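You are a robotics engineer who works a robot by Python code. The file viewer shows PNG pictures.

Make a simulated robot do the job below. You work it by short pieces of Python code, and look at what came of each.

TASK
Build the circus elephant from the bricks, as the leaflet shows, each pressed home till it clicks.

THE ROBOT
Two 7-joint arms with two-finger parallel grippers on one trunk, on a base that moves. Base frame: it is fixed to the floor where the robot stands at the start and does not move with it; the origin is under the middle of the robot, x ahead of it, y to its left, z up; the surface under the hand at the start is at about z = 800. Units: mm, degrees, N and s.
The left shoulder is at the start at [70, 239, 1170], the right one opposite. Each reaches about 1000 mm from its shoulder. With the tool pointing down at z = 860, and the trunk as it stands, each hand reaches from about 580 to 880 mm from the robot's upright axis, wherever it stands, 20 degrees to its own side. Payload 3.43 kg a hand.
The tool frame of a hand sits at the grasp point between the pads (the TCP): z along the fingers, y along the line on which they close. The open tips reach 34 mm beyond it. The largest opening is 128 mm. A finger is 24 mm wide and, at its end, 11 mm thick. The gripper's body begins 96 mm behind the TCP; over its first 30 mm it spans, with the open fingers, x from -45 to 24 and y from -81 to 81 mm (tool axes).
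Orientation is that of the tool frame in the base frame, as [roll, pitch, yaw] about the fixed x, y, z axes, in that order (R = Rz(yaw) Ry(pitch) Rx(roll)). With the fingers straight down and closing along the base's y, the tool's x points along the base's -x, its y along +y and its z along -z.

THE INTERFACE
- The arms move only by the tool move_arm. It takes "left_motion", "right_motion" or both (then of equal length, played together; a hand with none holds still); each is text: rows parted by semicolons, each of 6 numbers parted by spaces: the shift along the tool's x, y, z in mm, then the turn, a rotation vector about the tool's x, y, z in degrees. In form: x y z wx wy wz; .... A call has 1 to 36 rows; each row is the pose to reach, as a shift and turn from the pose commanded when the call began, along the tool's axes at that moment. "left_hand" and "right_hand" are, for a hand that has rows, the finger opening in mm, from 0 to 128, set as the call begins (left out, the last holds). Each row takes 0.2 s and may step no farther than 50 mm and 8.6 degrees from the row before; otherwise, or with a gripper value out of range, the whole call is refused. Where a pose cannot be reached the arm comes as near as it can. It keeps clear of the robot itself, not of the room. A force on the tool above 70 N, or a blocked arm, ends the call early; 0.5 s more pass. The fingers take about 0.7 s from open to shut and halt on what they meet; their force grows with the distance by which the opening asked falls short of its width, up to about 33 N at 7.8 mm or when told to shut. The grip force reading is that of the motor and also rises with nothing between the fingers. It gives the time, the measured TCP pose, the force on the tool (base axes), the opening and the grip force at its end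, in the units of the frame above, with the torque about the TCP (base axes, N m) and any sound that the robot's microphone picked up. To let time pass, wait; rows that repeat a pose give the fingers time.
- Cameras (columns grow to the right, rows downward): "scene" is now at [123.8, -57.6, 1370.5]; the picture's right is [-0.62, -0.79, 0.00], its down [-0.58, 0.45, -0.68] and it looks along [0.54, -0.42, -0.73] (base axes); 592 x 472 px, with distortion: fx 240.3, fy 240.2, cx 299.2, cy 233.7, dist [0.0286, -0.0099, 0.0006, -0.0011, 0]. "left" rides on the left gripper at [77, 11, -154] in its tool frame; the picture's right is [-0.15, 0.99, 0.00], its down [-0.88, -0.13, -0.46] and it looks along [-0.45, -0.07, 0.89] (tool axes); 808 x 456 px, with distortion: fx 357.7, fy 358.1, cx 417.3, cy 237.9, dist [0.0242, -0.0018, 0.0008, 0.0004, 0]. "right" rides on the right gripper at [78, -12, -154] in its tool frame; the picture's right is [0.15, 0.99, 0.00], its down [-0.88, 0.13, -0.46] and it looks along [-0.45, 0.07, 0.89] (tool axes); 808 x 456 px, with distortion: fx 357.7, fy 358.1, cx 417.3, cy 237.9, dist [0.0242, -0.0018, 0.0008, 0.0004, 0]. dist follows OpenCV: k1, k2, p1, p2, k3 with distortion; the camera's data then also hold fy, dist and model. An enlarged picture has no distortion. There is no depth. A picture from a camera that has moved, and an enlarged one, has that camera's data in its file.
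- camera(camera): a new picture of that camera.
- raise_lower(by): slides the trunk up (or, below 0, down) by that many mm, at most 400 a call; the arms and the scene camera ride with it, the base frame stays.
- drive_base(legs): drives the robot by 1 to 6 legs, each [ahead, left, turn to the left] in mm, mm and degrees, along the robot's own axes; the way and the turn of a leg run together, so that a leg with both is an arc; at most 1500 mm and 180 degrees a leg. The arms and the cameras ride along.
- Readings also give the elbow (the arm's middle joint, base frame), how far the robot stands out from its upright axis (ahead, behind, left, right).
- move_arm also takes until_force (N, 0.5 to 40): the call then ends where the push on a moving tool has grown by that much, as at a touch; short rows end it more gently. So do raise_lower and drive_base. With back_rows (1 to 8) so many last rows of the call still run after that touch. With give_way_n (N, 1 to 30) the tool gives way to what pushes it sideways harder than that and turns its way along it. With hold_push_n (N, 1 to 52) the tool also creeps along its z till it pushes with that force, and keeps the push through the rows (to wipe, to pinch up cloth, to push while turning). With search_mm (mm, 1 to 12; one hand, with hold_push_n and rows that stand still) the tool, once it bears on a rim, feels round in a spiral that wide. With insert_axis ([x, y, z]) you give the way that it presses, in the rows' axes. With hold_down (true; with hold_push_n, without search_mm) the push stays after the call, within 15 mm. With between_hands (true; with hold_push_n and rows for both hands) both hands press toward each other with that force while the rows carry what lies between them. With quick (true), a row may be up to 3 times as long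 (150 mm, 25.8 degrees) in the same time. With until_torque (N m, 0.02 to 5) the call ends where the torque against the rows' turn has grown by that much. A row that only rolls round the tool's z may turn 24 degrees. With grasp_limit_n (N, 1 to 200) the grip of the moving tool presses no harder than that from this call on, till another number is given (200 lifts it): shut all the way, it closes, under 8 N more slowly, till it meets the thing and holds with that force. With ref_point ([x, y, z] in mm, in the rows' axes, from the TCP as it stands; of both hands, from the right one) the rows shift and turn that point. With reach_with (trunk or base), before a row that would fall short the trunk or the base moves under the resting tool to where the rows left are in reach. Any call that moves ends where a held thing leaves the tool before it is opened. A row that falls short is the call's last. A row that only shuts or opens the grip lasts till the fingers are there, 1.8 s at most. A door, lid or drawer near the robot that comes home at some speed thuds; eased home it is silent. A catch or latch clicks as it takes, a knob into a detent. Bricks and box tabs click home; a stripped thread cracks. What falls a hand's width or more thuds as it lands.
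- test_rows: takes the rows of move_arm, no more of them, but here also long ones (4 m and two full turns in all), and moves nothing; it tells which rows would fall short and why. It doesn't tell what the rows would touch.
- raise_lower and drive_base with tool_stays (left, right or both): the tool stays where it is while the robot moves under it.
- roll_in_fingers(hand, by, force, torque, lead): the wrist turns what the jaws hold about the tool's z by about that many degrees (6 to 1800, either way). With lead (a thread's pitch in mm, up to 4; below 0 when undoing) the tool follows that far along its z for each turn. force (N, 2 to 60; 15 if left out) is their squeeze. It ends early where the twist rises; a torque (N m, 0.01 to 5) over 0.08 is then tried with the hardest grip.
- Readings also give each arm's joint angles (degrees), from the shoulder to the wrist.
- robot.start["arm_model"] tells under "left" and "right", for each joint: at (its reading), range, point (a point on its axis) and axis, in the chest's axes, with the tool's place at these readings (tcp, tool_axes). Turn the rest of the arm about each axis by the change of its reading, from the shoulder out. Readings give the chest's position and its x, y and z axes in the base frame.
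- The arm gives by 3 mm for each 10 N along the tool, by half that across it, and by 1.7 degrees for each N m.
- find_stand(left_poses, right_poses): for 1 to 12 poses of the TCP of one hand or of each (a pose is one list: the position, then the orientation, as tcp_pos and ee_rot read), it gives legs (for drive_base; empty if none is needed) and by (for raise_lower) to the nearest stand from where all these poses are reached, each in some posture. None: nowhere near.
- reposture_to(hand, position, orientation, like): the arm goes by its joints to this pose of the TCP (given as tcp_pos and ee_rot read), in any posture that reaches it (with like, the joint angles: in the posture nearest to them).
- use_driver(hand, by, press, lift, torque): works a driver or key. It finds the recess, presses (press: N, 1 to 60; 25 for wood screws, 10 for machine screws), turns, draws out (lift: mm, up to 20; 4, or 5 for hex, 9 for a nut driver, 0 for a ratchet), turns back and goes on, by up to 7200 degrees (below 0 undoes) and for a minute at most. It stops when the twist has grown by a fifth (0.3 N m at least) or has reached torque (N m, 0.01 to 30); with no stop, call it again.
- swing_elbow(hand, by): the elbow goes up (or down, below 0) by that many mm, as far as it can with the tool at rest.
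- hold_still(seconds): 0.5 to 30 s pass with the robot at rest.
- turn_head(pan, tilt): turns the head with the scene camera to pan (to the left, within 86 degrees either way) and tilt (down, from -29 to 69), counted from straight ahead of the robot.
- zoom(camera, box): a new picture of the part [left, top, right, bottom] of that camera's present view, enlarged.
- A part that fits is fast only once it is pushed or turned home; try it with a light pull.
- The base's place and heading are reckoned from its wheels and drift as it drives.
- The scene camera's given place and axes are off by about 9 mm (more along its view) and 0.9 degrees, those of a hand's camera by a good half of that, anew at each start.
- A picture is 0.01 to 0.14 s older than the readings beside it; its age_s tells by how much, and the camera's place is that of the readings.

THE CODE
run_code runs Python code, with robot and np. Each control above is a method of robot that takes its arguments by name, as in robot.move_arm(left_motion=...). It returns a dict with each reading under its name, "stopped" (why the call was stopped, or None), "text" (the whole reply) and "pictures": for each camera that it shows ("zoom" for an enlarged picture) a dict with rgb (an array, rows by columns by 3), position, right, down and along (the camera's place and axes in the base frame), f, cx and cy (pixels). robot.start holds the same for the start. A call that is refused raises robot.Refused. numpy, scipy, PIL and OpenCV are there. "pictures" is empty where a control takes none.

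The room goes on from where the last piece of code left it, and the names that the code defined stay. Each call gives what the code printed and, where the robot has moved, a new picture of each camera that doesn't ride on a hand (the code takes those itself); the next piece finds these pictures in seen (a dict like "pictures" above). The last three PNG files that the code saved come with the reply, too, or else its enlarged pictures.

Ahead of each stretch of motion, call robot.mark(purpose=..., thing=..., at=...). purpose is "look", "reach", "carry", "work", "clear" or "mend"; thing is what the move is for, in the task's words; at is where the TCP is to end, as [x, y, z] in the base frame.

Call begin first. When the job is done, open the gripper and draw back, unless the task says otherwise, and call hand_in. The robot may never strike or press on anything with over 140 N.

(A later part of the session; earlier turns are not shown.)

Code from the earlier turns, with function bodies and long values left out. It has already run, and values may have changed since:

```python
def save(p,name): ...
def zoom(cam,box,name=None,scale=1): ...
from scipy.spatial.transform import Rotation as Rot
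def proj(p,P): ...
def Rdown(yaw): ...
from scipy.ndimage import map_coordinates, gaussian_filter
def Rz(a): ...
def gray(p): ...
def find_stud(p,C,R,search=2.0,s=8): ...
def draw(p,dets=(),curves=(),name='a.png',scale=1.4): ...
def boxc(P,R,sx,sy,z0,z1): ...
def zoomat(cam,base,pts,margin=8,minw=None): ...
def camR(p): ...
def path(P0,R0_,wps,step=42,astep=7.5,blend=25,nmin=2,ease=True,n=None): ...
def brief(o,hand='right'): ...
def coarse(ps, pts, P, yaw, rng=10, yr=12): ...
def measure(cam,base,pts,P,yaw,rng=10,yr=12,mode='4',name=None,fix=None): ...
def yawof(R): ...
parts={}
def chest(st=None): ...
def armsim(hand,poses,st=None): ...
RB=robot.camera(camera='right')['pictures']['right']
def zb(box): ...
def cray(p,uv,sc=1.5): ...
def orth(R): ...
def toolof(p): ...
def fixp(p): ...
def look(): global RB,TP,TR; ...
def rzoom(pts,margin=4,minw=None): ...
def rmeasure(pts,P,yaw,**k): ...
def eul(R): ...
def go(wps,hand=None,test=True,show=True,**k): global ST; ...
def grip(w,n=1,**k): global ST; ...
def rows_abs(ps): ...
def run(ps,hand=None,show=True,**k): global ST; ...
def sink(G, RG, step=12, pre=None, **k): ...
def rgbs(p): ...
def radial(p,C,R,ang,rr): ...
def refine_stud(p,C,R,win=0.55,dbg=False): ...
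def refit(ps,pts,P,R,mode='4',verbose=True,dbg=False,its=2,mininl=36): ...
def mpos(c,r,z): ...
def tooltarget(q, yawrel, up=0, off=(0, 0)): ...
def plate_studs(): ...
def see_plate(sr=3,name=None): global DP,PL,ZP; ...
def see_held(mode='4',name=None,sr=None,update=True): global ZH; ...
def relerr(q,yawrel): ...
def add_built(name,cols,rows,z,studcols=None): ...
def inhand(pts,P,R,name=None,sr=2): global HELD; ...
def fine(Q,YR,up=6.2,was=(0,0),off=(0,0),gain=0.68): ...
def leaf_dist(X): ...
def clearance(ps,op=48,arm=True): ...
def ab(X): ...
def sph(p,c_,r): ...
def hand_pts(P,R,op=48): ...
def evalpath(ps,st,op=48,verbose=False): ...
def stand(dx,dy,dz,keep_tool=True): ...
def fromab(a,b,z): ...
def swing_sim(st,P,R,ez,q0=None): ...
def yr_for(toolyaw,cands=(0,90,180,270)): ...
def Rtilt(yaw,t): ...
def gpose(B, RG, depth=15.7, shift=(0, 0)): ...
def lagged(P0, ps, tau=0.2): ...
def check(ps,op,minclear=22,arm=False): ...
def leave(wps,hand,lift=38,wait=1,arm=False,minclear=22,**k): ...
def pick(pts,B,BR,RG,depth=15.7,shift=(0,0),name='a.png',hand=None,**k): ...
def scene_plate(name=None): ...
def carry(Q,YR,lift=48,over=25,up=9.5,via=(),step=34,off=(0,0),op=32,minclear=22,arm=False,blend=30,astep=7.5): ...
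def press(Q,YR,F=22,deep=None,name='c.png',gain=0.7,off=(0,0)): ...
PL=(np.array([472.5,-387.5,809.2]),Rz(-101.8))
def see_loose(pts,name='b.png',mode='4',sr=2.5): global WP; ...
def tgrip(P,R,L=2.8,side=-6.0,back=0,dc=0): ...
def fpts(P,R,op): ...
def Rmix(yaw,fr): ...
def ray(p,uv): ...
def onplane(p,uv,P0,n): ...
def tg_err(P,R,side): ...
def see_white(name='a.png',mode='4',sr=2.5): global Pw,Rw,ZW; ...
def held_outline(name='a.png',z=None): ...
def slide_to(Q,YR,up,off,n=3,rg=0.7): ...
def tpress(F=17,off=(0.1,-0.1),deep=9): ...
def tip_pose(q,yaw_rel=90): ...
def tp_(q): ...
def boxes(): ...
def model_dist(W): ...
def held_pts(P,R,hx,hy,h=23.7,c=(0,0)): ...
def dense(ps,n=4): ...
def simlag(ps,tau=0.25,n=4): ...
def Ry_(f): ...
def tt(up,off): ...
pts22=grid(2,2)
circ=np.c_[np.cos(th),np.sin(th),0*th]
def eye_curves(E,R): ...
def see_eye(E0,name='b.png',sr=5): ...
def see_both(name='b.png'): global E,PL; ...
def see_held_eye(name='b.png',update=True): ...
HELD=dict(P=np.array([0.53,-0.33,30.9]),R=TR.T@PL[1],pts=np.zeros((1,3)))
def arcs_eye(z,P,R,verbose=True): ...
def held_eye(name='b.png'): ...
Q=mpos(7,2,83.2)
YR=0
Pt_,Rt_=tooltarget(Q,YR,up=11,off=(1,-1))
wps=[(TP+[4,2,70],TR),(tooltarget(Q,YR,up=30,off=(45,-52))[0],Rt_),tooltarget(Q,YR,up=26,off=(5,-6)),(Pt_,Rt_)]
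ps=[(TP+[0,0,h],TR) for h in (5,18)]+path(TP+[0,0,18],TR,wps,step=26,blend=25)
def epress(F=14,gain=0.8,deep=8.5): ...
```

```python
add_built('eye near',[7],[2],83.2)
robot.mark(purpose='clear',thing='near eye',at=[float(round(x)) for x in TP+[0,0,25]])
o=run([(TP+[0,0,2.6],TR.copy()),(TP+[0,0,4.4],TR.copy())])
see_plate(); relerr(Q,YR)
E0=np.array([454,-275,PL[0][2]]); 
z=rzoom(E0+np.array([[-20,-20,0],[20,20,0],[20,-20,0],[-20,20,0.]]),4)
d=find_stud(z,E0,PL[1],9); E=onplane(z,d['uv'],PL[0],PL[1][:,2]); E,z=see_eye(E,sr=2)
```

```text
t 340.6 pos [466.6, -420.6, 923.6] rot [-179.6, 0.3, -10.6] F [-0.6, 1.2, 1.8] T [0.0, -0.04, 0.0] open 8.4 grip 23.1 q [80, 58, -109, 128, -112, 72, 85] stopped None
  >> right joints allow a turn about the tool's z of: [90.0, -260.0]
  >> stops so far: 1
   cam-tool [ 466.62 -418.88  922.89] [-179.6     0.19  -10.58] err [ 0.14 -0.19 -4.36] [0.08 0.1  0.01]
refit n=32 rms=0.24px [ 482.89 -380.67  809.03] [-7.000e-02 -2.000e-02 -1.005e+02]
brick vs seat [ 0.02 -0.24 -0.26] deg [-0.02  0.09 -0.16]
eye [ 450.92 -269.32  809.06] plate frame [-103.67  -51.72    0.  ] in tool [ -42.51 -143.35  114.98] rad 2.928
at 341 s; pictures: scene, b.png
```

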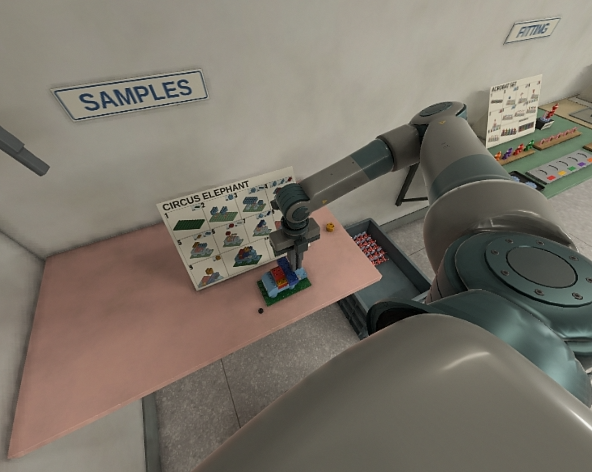

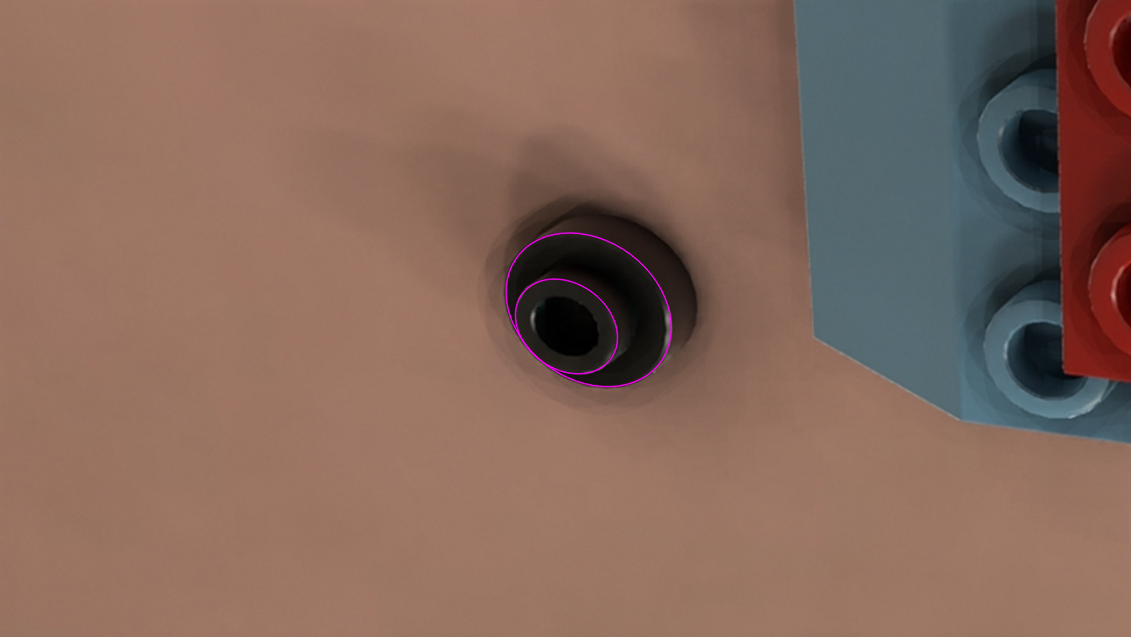

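```python
EQ=PL[1].T@(E-PL[0])
RG=PL[1]@Rz(90)@np.diag([1,-1,-1.]); G=E-RG@[-4,-0.33,31.0]
def pl(u,v,z): return PL[0]+PL[1]@np.array([u,v,z+34.])
wps=[(pl(20,-24,112),RG),(pl(-70,-56,96),RG),(pl(-104,-54,55),RG),(G+[0,0,18],RG)]
ps=[(TP+[0,0,0.3],TR.copy())]*3+[(TP+[0,0,h],TR) for h in (4,13,24)]+path(TP+[0,0,24],TR,wps,step=28,blend=22)
print([model_dist(fpts(P,R,20))[0].item() for P,R in simlag(ps)[::2]])
check(ps,20,22,arm=True)
robot.mark(purpose='reach',thing='black round 1x1 plate (far eye)',at=[float(round(x)) for x in G])
o=run(ps,hand=19.5)
save(RB,'c.png')
see_plate(sr=5,name='a.png'); E,z=see_eye(PL[0]+PL[1]@EQ,sr=3); EQ=PL[1].T@(E-PL[0])
```

```text
[1.7, 1.7, 1.7, 1.7, 1.7, 1.7, 1.7, 1.7, 1.7, 2.3, 5.1, 8.9, 12.9, 16.2, 19.2, 21.4, 22.8, 23.2, 22.9, 22.6, 22.6, 23.1, 23.7, 23.7, 25.2, 27.9, 20.9, 13.4, 10.8, 13.1, 14.9, 16.1, 16.9, 17.5, 17.9, 18.1, 18.3, 18.4]
rows 16 leaflet clearance 135 forearm 227 wall 368
t 345.0 pos [454.0, -272.2, 858.4] rot [179.6, 0.2, -10.6] F [0.1, 0.1, -0.7] T [0.0, 0.02, 0.0] open 19.4 grip 0.0 q [72, 35, -110, 122, -120, 74, 105] stopped None
  >> right joints allow a turn about the tool's z of: [100.0, -290.0]
  >> stops so far: 1
   cam-tool [ 455.36 -270.46  857.12] [ 1.797e+02  5.000e-02 -1.061e+01] err [ 0.52 -0.09 -0.93] [-0.28  0.03 -0.11]
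refit n=31 rms=0.19px [ 482.53 -381.63  808.17] [-7.0000e-02 -9.0000e-02 -1.0048e+02]
eye [ 450.78 -269.83  808.07] plate frame [-104.15  -51.56   -0.  ] in tool [-4.580e+00 -3.000e-02  4.906e+01] rad 2.938
at 345 s; pictures: scene, c.png, a.png, b.png
```

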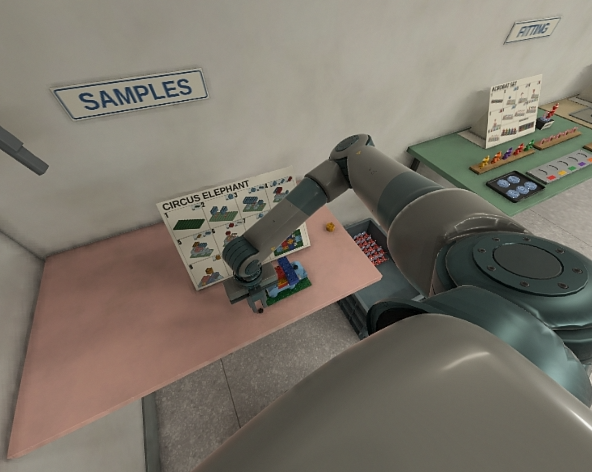

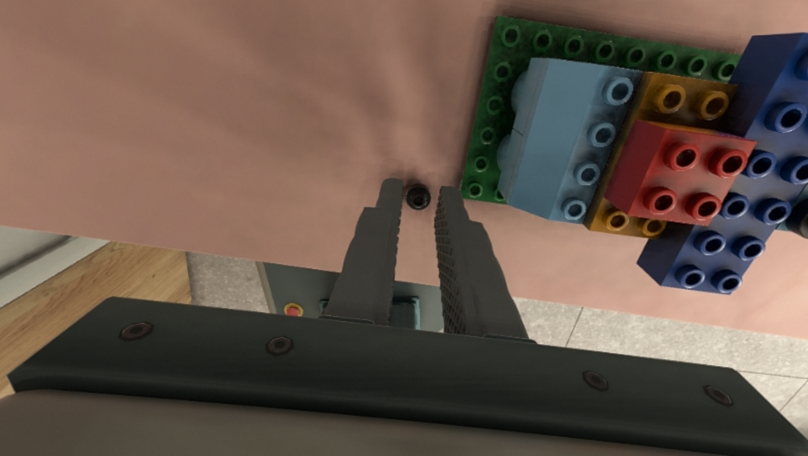

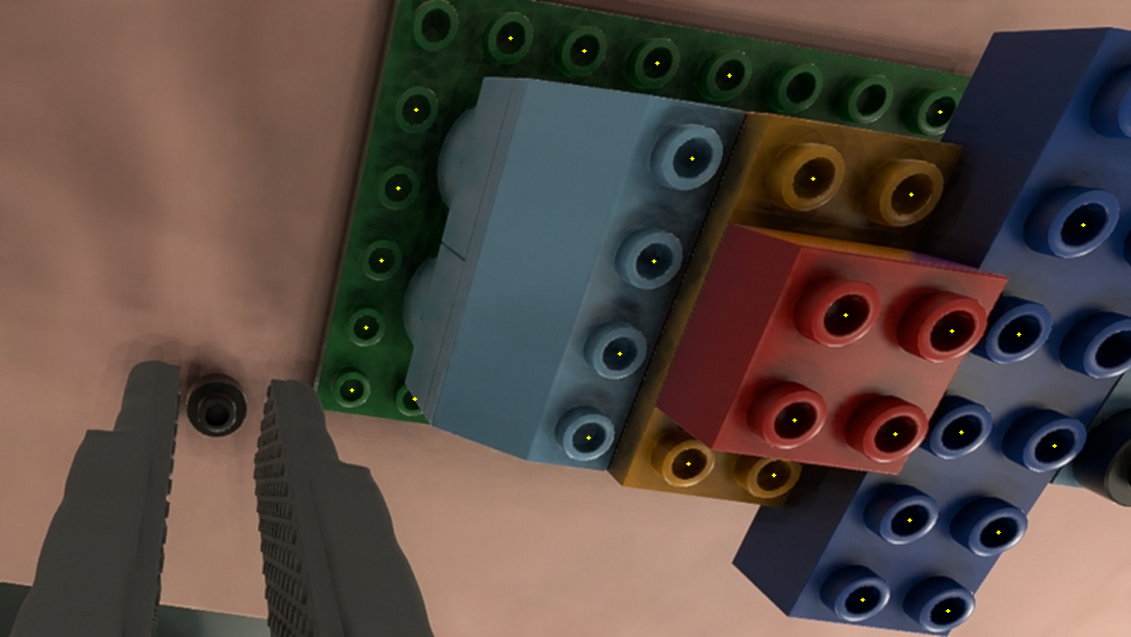

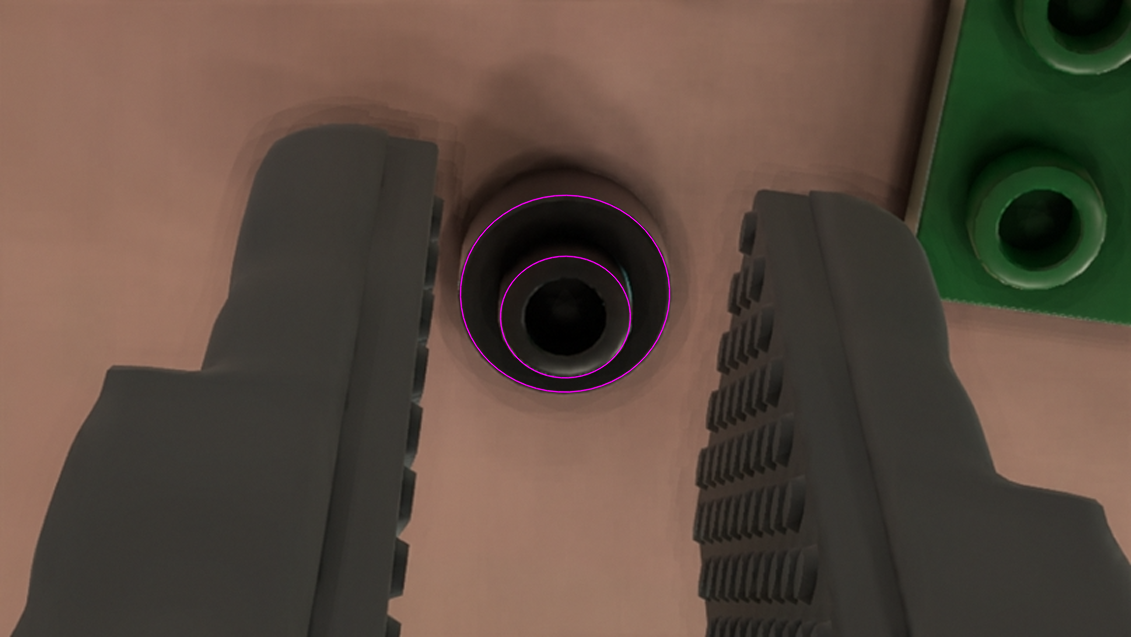

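```python
RG=Rot.from_rotvec(Rot.from_matrix((PL[1]@Rz(90)@np.diag([1,-1,-1.]))@TR.T).as_rotvec()*0.6).as_matrix()@TR
G=E-RG@[-4.3,-0.33,31.1]
sink(G,RG,pre=0,step=8)
see_plate(sr=3); E,z=see_eye(PL[0]+PL[1]@EQ,sr=3); et=TR.T@(E-TP)
if 30.6<et[2]<31.5 and abs(et[1]+0.33)<1.3:
    o=grip(0,grasp_limit_n=22)
    HELD=dict(P=np.array([et[0],-0.33,et[2]]),R=TR.T@PL[1],pts=np.zeros((1,3))); held_eye('c.png')
```

```text
t 346.2 pos [454.4, -272.6, 838.9] rot [179.6, 0.2, -10.6] F [0.2, -0.1, 0.2] T [0.0, 0.02, -0.02] open 19.4 grip 0.1 q [70, 35, -110, 120, -122, 73, 104] stopped None
  >> right joints allow a turn about the tool's z of: [100.0, -290.0]
  >> stops so far: 1
   cam-tool [ 455.24 -271.1   838.28] [ 1.7969e+02  1.6000e-01 -1.0550e+01] err [ 0.25 -0.25 -0.89] [-0.11  0.13 -0.01]
refit n=25 rms=0.16px [ 483.   -380.79  808.71] [-1.5000e-01 -4.0000e-02 -1.0045e+02]
eye [ 451.14 -269.    808.77] plate frame [-104.15  -51.6     0.  ] in tool [-4.33 -1.47 29.51] rad 2.956
at 346 s; pictures: scene, b.png
```

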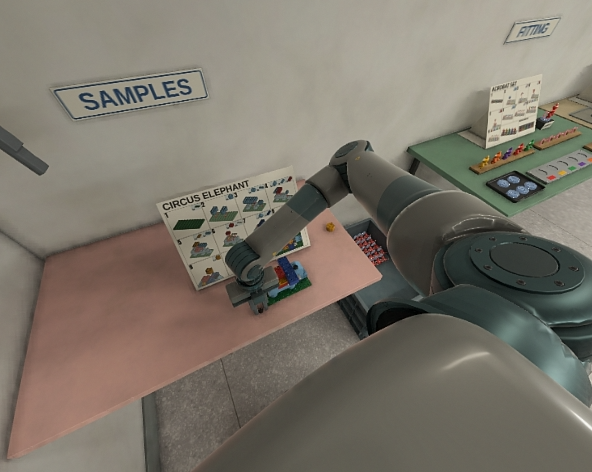

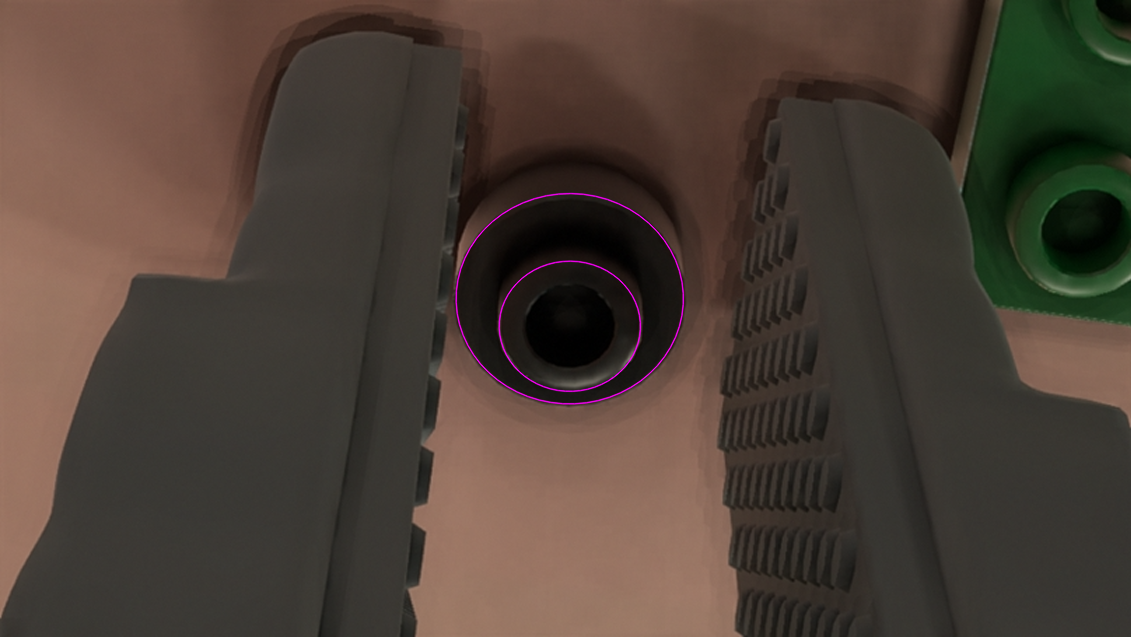

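```python
o=run([(TP+TR@[0,-0.8,-1.2],TR.copy())]*2)
see_plate(sr=3); E,z=see_eye(PL[0]+PL[1]@EQ,sr=3); et=TR.T@(E-TP)
if 30.5<et[2]<31.6 and abs(et[1]+0.33)<1.3:
    o=grip(0,grasp_limit_n=22)
    HELD=dict(P=np.array([et[0],-0.33,et[2]]),R=TR.T@PL[1],pts=np.zeros((1,3))); held_eye('c.png')
```

```text
t 346.8 pos [455.1, -273.2, 840.7] rot [179.6, 0.2, -10.6] F [-0.1, 0.8, 0.4] T [0.0, 0.01, 0.0] open 19.4 grip 0.0 q [70, 34, -110, 120, -122, 73, 104] stopped None
  >> right joints allow a turn about the tool's z of: [100.0, -290.0]
  >> stops so far: 1
   cam-tool [ 455.69 -270.17  838.8 ] [ 1.7968e+02  1.1000e-01 -1.0560e+01] err [ 0.29  0.15 -0.67] [-0.03 -0.05 -0.01]
refit n=26 rms=0.17px [ 482.89 -380.84  808.44] [-1.4000e-01 -9.0000e-02 -1.0043e+02]
eye [ 451.   -269.09  808.39] plate frame [-104.14  -51.59   -0.  ] in tool [-4.75 -0.37 30.42] rad 2.956
at 347 s; pictures: scene, b.png
```

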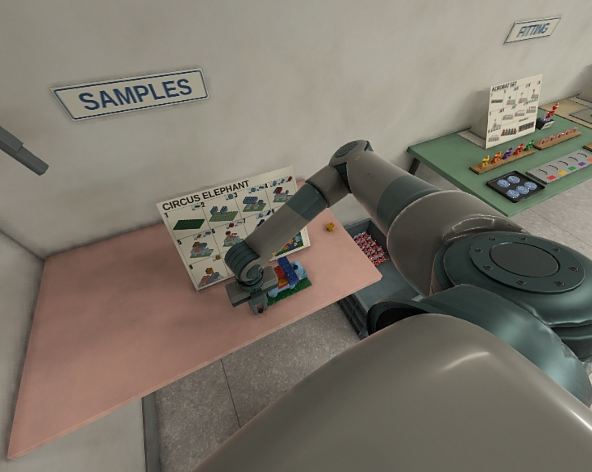

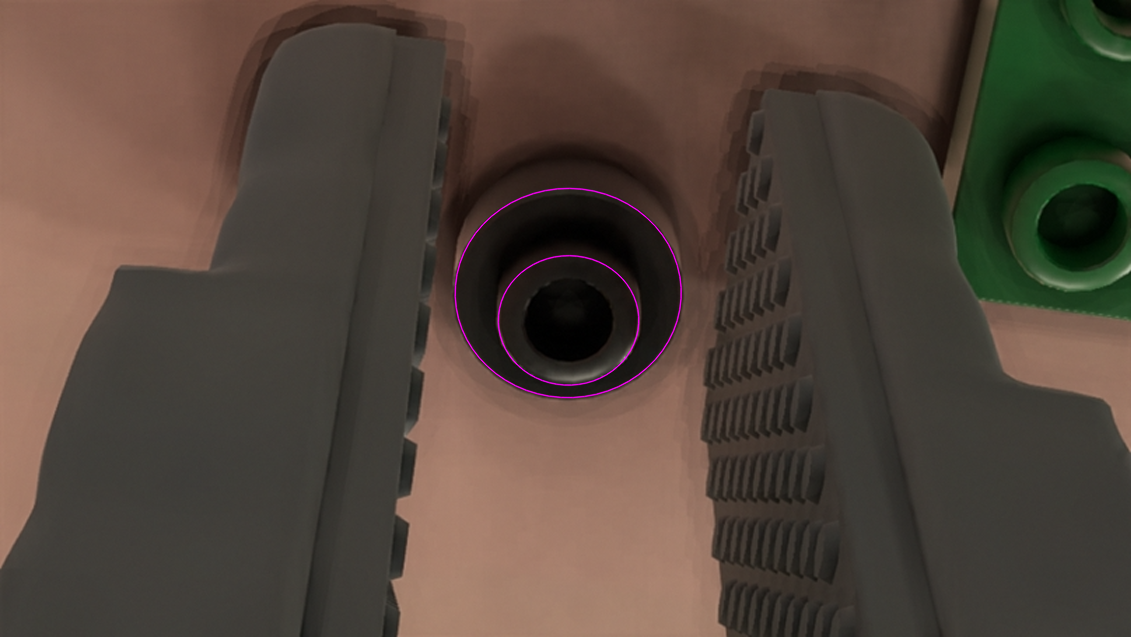

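```python
o=run([(TP+TR@[0,0,-0.45],TR.copy())])
see_plate(sr=3); E,z=see_eye(PL[0]+PL[1]@EQ,sr=3); et=TR.T@(E-TP)
if 30.5<et[2]<31.7 and abs(et[1]+0.33)<1.3:
    o=grip(0,grasp_limit_n=22)
    HELD=dict(P=np.array([et[0],-0.33,et[2]]),R=TR.T@PL[1],pts=np.zeros((1,3))); held_eye('c.png')
    see_plate(sr=3); print('eye over plate plane',PL[1].T@(TP+TR@HELD['P']-PL[0]))
```

```text
t 347.2 pos [455.5, -272.8, 841.4] rot [179.6, 0.2, -10.6] F [-0.8, -0.3, 0.4] T [0.0, 0.01, -0.02] open 19.4 grip 0.1 q [70, 35, -110, 120, -121, 73, 104] stopped None
  >> right joints allow a turn about the tool's z of: [100.0, -290.0]
  >> stops so far: 1
   cam-tool [ 455.93 -269.75  840.13] [ 1.7973e+02  6.0000e-02 -1.0560e+01] err [0.24 0.42 0.88] [ 0.04 -0.05 -0.  ]
refit n=27 rms=0.16px [ 483.29 -380.43  808.69] [-1.1000e-01 -6.0000e-02 -1.0043e+02]
eye [ 451.44 -268.67  808.68] plate frame [-104.15  -51.55    0.  ] in tool [-4.57 -0.38 31.46] rad 2.952
t 347.9 pos [455.5, -272.6, 841.5] rot [179.6, 0.2, -10.6] F [-0.3, 0.7, 2.0] T [-0.05, -0.03, -0.01] open 8.1 grip 22.5 q [70, 34, -110, 120, -121, 73, 104] stopped None
  >> right joints allow a turn about the tool's z of: [100.0, -290.0]
  >> stops so far: 1
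[('hole near', np.float64(-1.11), np.float64(7.5)), ('hole far', np.float64(0.36), np.float64(1.2)), ('body near', np.float64(0.21), np.float64(10.5)), ('body far', np.float64(-0.06), np.float64(6.4))]
refit n=27 rms=0.17px [ 483.4  -380.46  808.62] [-1.0000e-01 -6.0000e-02 -1.0043e+02]
eye over plate plane [-104.30138759  -51.63073844    0.17845281]
at 348 s; pictures: scene, b.png, c.png
```

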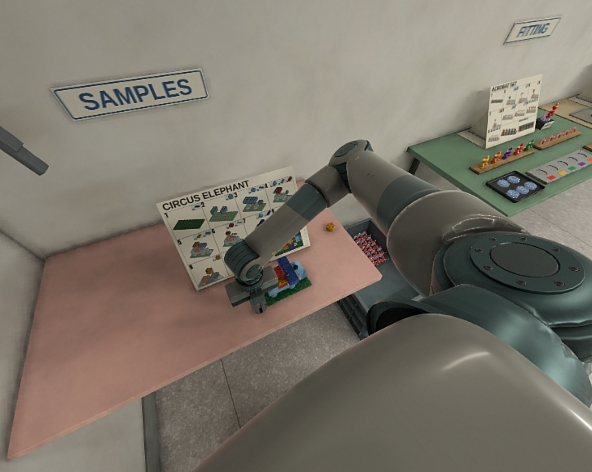

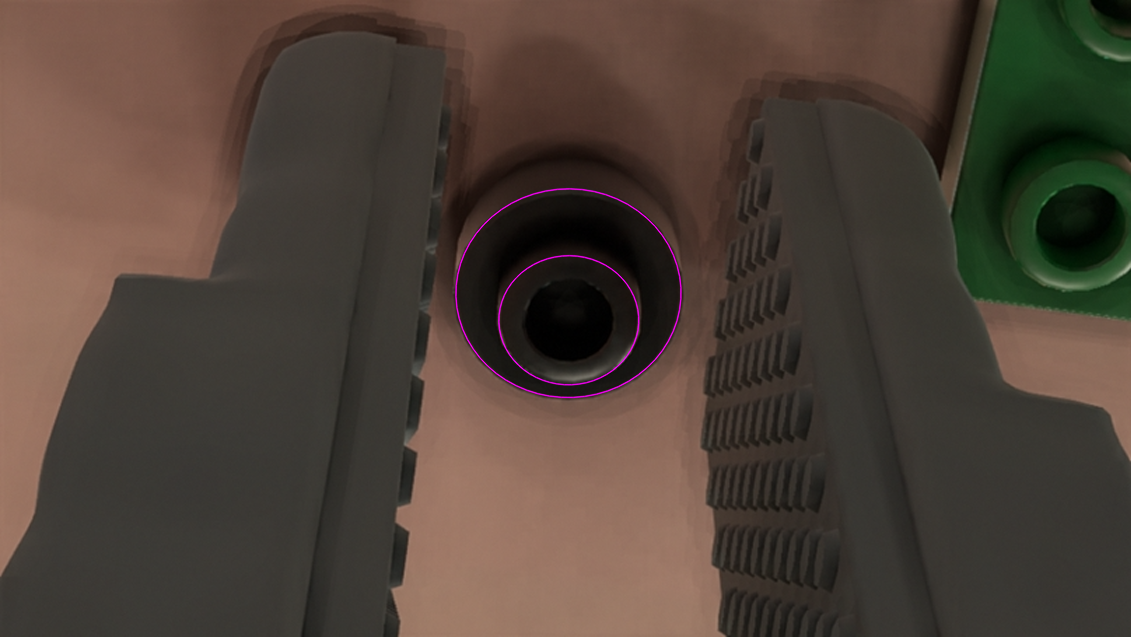

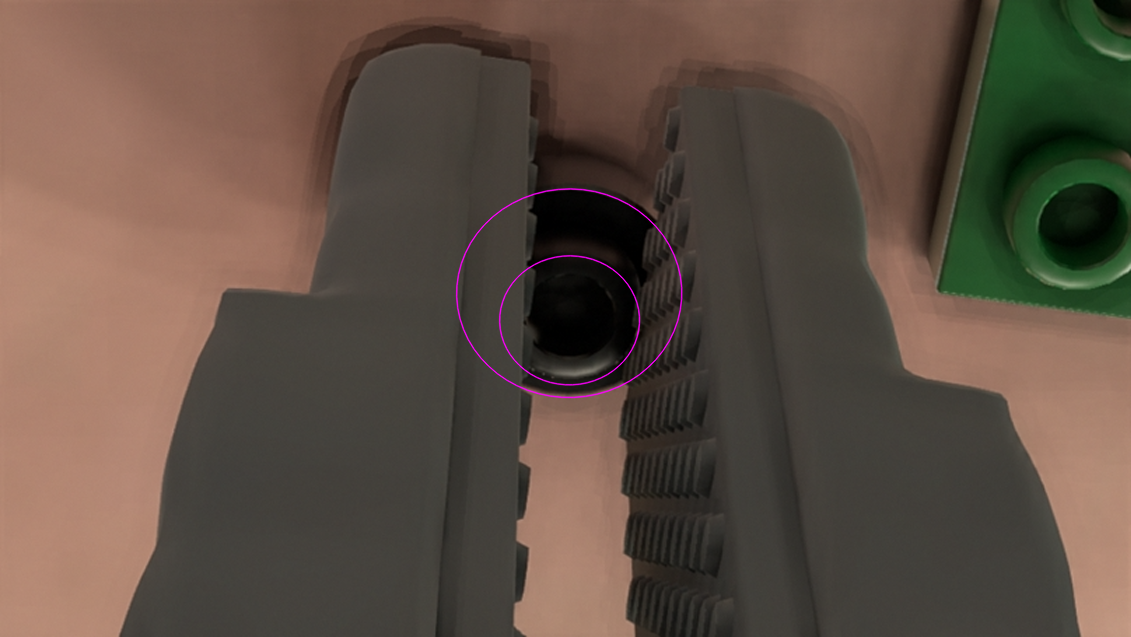

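```python
HELD['P']=np.array([-4.22,-0.33,31.5])
Q=mpos(7,3,83.2); YR=0
Pt_,Rt_=tooltarget(Q,YR,up=13.5,off=(0,1.5))
wps=[(TP+[0,2,92],TR),tooltarget(Q,YR,up=34,off=(-115,-40)),tooltarget(Q,YR,up=33,off=(-8,2)),(Pt_,Rt_)]
ps=[(TP+[0,0,h],TR) for h in (5,18)]+path(TP+[0,0,18],TR,wps,step=26,blend=20)
cl=[model_dist(np.vstack([held_pts(P,R,7.6,7.6,h=10.9),fpts(P,R,9)]))[0].item() for P,R in simlag(ps)[::2]]; print(cl)
check(ps,9,22,arm=True); assert min(cl)>3.5
robot.mark(purpose='carry',thing='black round 1x1 plate (far eye)',at=[float(round(x)) for x in tooltarget(Q,YR)[0]])
o=run(ps)
see_plate(sr=5,name='a.png'); held_eye(); relerr(Q,YR)
```

```text
[24.6, 24.6, 24.6, 24.6, 24.6, 24.7, 24.8, 25.0, 25.2, 25.1, 24.7, 26.2, 30.4, 32.0, 34.4, 33.8, 29.4, 23.4, 19.8, 20.4, 21.0, 21.3, 20.9, 19.2, 16.4, 12.4, 9.2, 7.0, 5.6, 4.7, 4.2, 3.8]
rows 13 leaflet clearance 122 forearm 214 wall 345
t 351.7 pos [489.3, -426.2, 938.0] rot [179.7, 0.0, -10.5] F [0.3, 0.7, -0.2] T [0.01, 0.02, -0.03] open 8.1 grip 22.3 q [82, 57, -108, 125, -109, 73, 82] stopped None
  >> right joints allow a turn about the tool's z of: [90.0, -260.0]
  >> stops so far: 1
   cam-tool [ 489.51 -423.1   938.39] [ 1.7964e+02 -6.0000e-02 -1.0530e+01] err [-0.37 -0.69  1.55] [-0.1  -0.17  0.04]
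refit n=29 rms=0.27px [ 482.8  -381.32  809.79] [  -0.13   -0.11 -100.49]
[('hole near', np.float64(-1.08), np.float64(8.1)), ('hole far', np.float64(0.03), np.float64(1.4)), ('body near', np.float64(-0.21), np.float64(9.2)), ('body far', np.float64(0.03), np.float64(5.0))]
brick vs seat [-0.09  1.8  13.84] deg [ 0.21 -0.02  0.11]
at 352 s; pictures: scene, a.png, b.png
```

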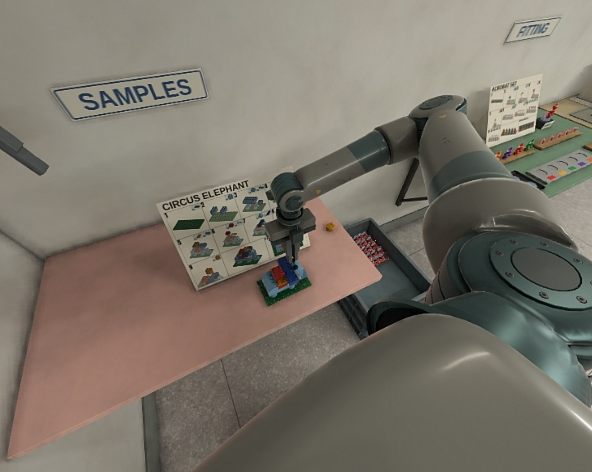

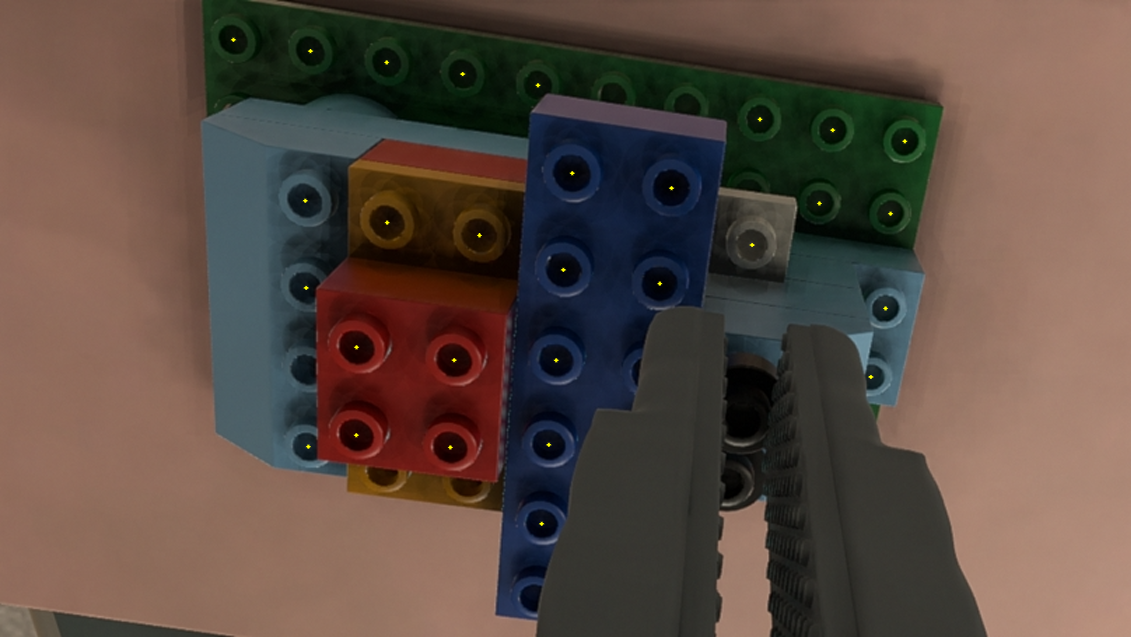

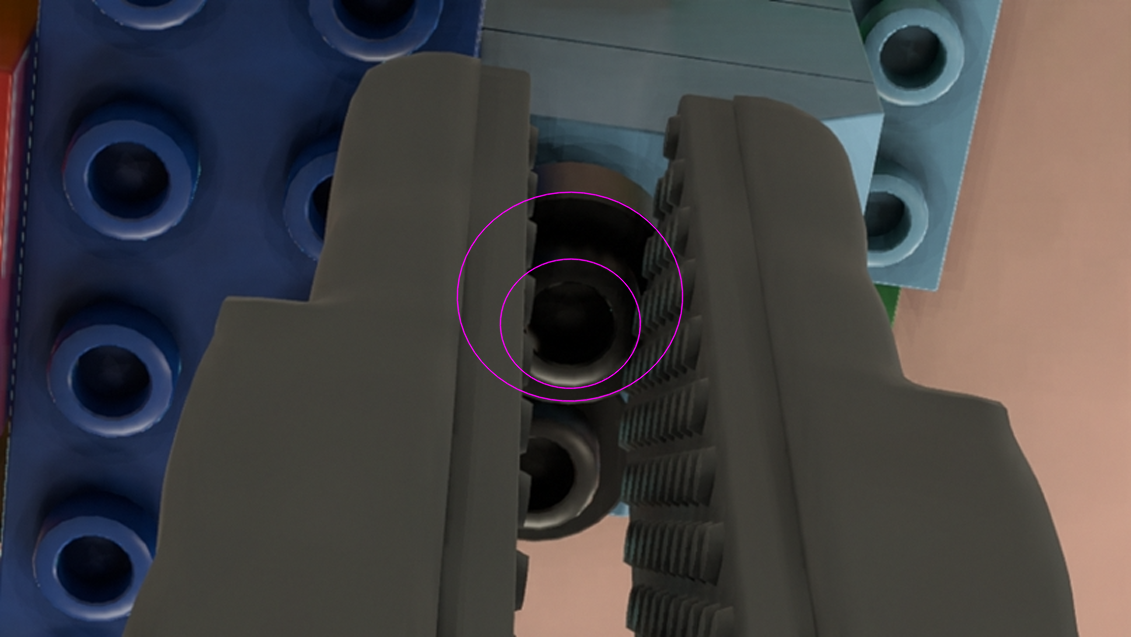

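```python
slide_to(Q,YR,7.8,(0,0.6),rg=0.4)
see_plate(); e,w=relerr(Q,YR)
if np.hypot(*e[:2])<1.3 and e[1]>-0.3:
    robot.mark(purpose='work',thing='far eye: press home',at=[float(round(x)) for x in tooltarget(Q,YR)[0]])
    print(epress(F=11,gain=0.8,deep=10.5))
```

```text
t 352.7 pos [487.1, -425.9, 930.1] rot [179.7, 0.0, -10.5] F [-0.1, 0.1, -0.8] T [-0.01, 0.01, 0.03] open 8.1 grip 22.3 q [82, 57, -108, 125, -110, 72, 82] stopped None
  >> right joints allow a turn about the tool's z of: [90.0, -260.0]
  >> stops so far: 1
   cam-tool [ 487.45 -423.83  931.36] [ 1.7966e+02 -1.5000e-01 -1.0420e+01] err [-0.89 -0.84 -0.98] [-0.02 -0.17  0.15]
refit n=31 rms=0.22px [ 481.78 -381.79  810.03] [-5.0000e-02 -1.1000e-01 -1.0036e+02]
brick vs seat [0.36 0.91 6.55] deg [0.23 0.   0.08]
brick vs seat [0.36 0.91 6.55] deg [0.23 0.   0.08]
t 354.8 pos [487.6, -425.3, 925.1] rot [179.6, 0.1, -10.6] F [0.0, 0.1, 0.4] T [-0.01, 0.06, 0.0] open 8.1 grip 22.7 q [80, 57, -108, 124, -110, 72, 82] stopped stopped in row 8 (right hand): the force on the tool changed by as much as was asked; the commanded pose now lies on the row's line, as far along as the tool got
  >> right joints allow a turn about the tool's z of: [90.0, -260.0]
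  >> heard: click
  >> stops so far: 1
  >> stopped in row 8 (right hand): the force on the tool changed by as much as was asked; the commanded pose now lies on the row's line, as far along as the tool got
   cam-tool [ 488.08 -423.42  924.3 ] [ 1.7963e+02 -5.0000e-02 -1.0450e+01] err [1.32 0.02 7.98] [-0.01  0.1  -0.03]
refit n=30 rms=0.23px [ 483.39 -381.89  809.79] [-5.000e-02 -6.000e-02 -1.003e+02]
[('hole near', np.float64(-1.08), np.float64(9.1)), ('hole far', np.float64(0.0), np.float64(1.6)), ('body near', np.float64(1.11), np.float64(10.8)), ('body far', np.float64(0.03), np.float64(5.9))]
brick vs seat [-0.03 -0.22 -0.23] deg [ 0.13 -0.07 -0.  ]
True
at 355 s; pictures: scene, a.png, b.png
```

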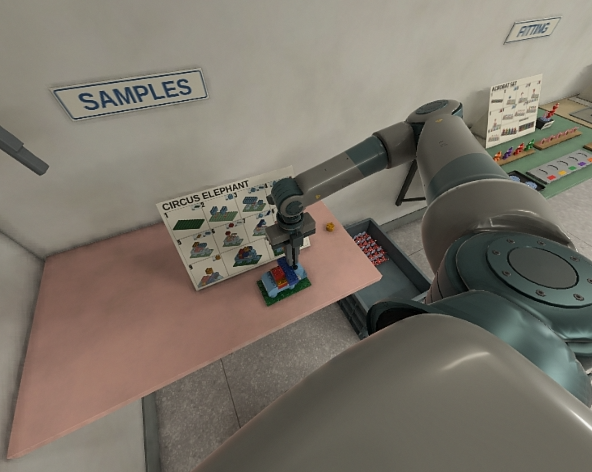

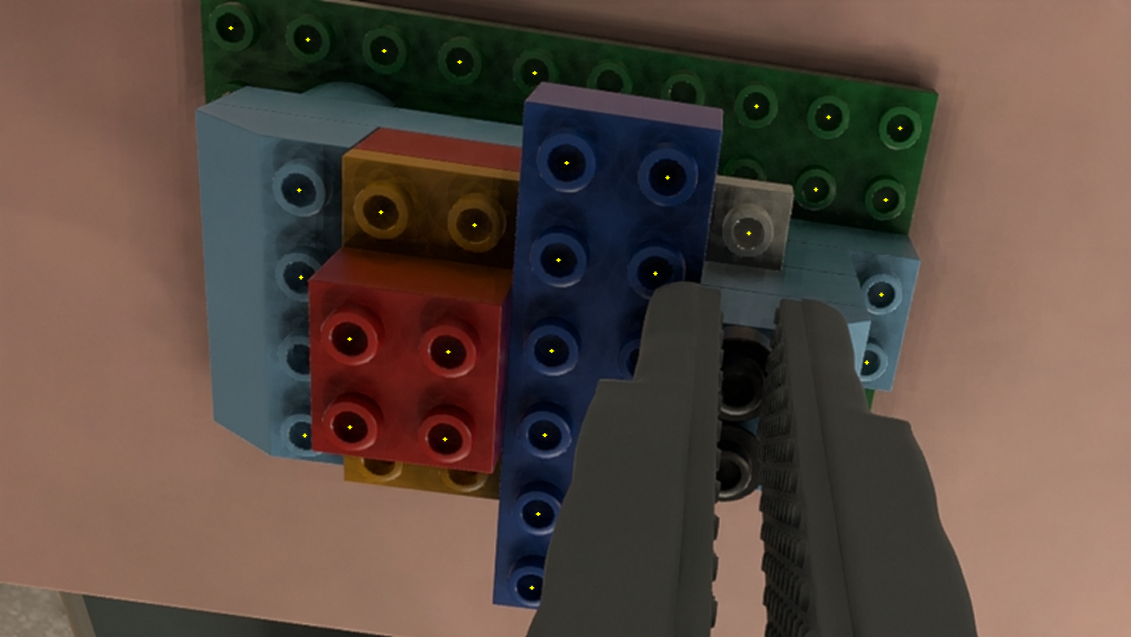

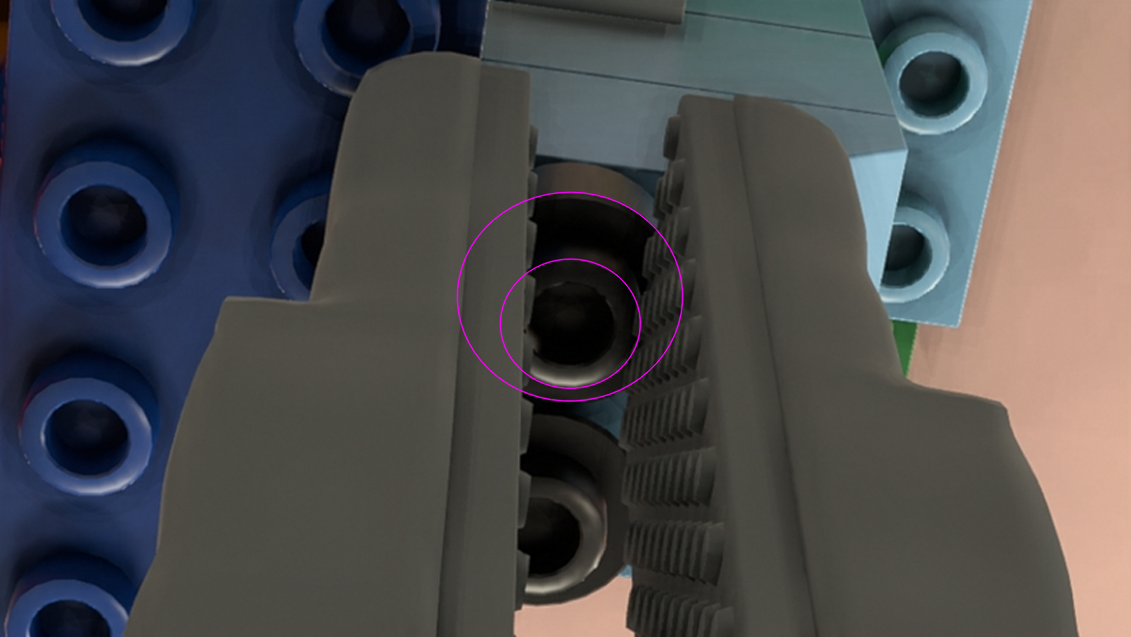

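```python
add_built('eye far',[7],[3],83.2)
B,Yb=parts['ornd']; B=np.array([568,-672,822.])
for yw in (Yb+90,Yb):
    RG=Rdown(yw); G=gpose(B,RG,depth=15.0)
    y0=eul(TR)[2]
    wps=[(np.array([490,-500,950.]),Rdown(y0+(yw-y0)*0.25)),(np.array([525,-655,925.]),Rdown(y0+(yw-y0)*0.8)),(G+[-4,-3,62],RG),(G+[0,0,36],RG)]
    ps=[(TP+[0,0,0.3],TR.copy())]*3+[(TP+[0,0,h],TR) for h in (4,13,24)]+path(TP+[0,0,24],TR,wps,step=36,blend=30,astep=8.0)
    print(yw,[round(leaf_dist(hand_pts(P,R,44)).min()) for P,R in simlag(ps)[::4]])
    check(ps+[(G+[0,0,18],RG),(G,RG)],44,0,arm=True)
    print([model_dist(fpts(P,R,44))[0].item() for P,R in simlag(ps)[:56:4]])
```

```text
75.25 [117, 117, 117, 117, 118, 121, 125, 124, 119, 112, 102, 91, 81, 78, 81, 89, 95, 94, 84, 76, 71, 69]
rows 21 leaflet clearance 50 forearm 103 wall 268
[3.5, 3.6, 3.7, 3.9, 6.0, 8.9, 15.4, 18.2, 20.1, 23.0, 32.4, 48.4, 70.1, 94.3]
-14.75 [117, 117, 117, 117, 118, 121, 125, 125, 123, 117, 108, 96, 83, 72, 70, 70, 72, 67, 63, 62]
rows 19 leaflet clearance 52 forearm 103 wall 217
[3.5, 3.6, 3.7, 3.9, 6.0, 8.9, 15.4, 18.1, 20.1, 25.9, 37.8, 62.2, 90.7, 120.6]
at 355 s; pictures: scene
```

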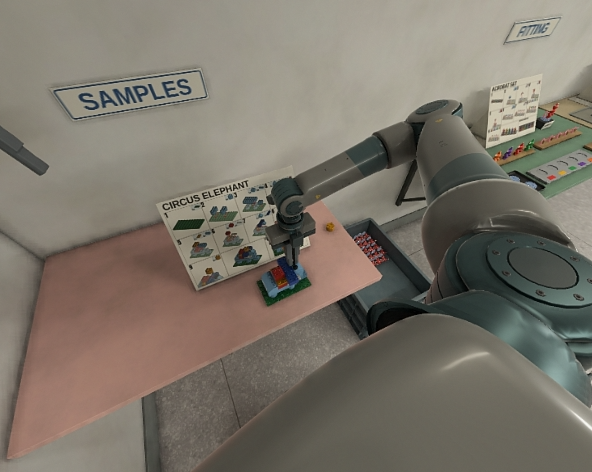

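```python
yw=Yb+90; RG=Rdown(yw); G=gpose(B,RG,depth=15.0); y0=eul(TR)[2]
wps=[(np.array([490,-500,950.]),Rdown(y0+(yw-y0)*0.25)),(np.array([525,-655,925.]),Rdown(y0+(yw-y0)*0.8)),(G+[-4,-3,62],RG),(G+[0,0,36],RG)]
ps=[(TP+[0,0,0.3],TR.copy())]*3+[(TP+[0,0,h],TR) for h in (4,13,24)]+path(TP+[0,0,24],TR,wps,step=36,blend=30,astep=8.0)
robot.mark(purpose='reach',thing='orange round 2x2 brick (hat)',at=[float(round(x)) for x in G])
o=run(ps,hand=44,grasp_limit_n=200)
B,BR,d,z=rmeasure(pts22,B,Yb,rng=8,yr=8,name='a.png'); B,BR,d=refit(z,pts22,B,BR,'4'); print('in tool',TR.T@(B-TP))
zoom('scene',[252,246,320,308],'b.png',2);
```

```text
t 359.4 pos [565.8, -673.4, 875.7] rot [180.0, -0.3, 74.9] F [0.7, 0.1, 1.3] T [0.01, 0.0, 0.01] open 44.1 grip 0.0 q [81, 68, -112, 89, -93, 59, -52] stopped None
  >> right joints allow a turn about the tool's z of: [220.0, -120.0]
  >> stops so far: 1
   cam-tool [ 564.8  -672.76  875.65] [-179.98   -0.33   74.84] err [-3.2  -0.76 -1.35] [ 0.33 -0.06 -0.4 ]
fit n=4 rms=0.07px rad=2.99 [ 565.8  -671.09  822.77] [  0.     0.   -14.95]
refit n=4 rms=0.05px [ 565.85 -671.05  822.59] [  0.     0.   -14.95]
in tool [ 1.61028378  0.58865003 53.06535366]
at 359 s; pictures: scene, a.png, b.png
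```

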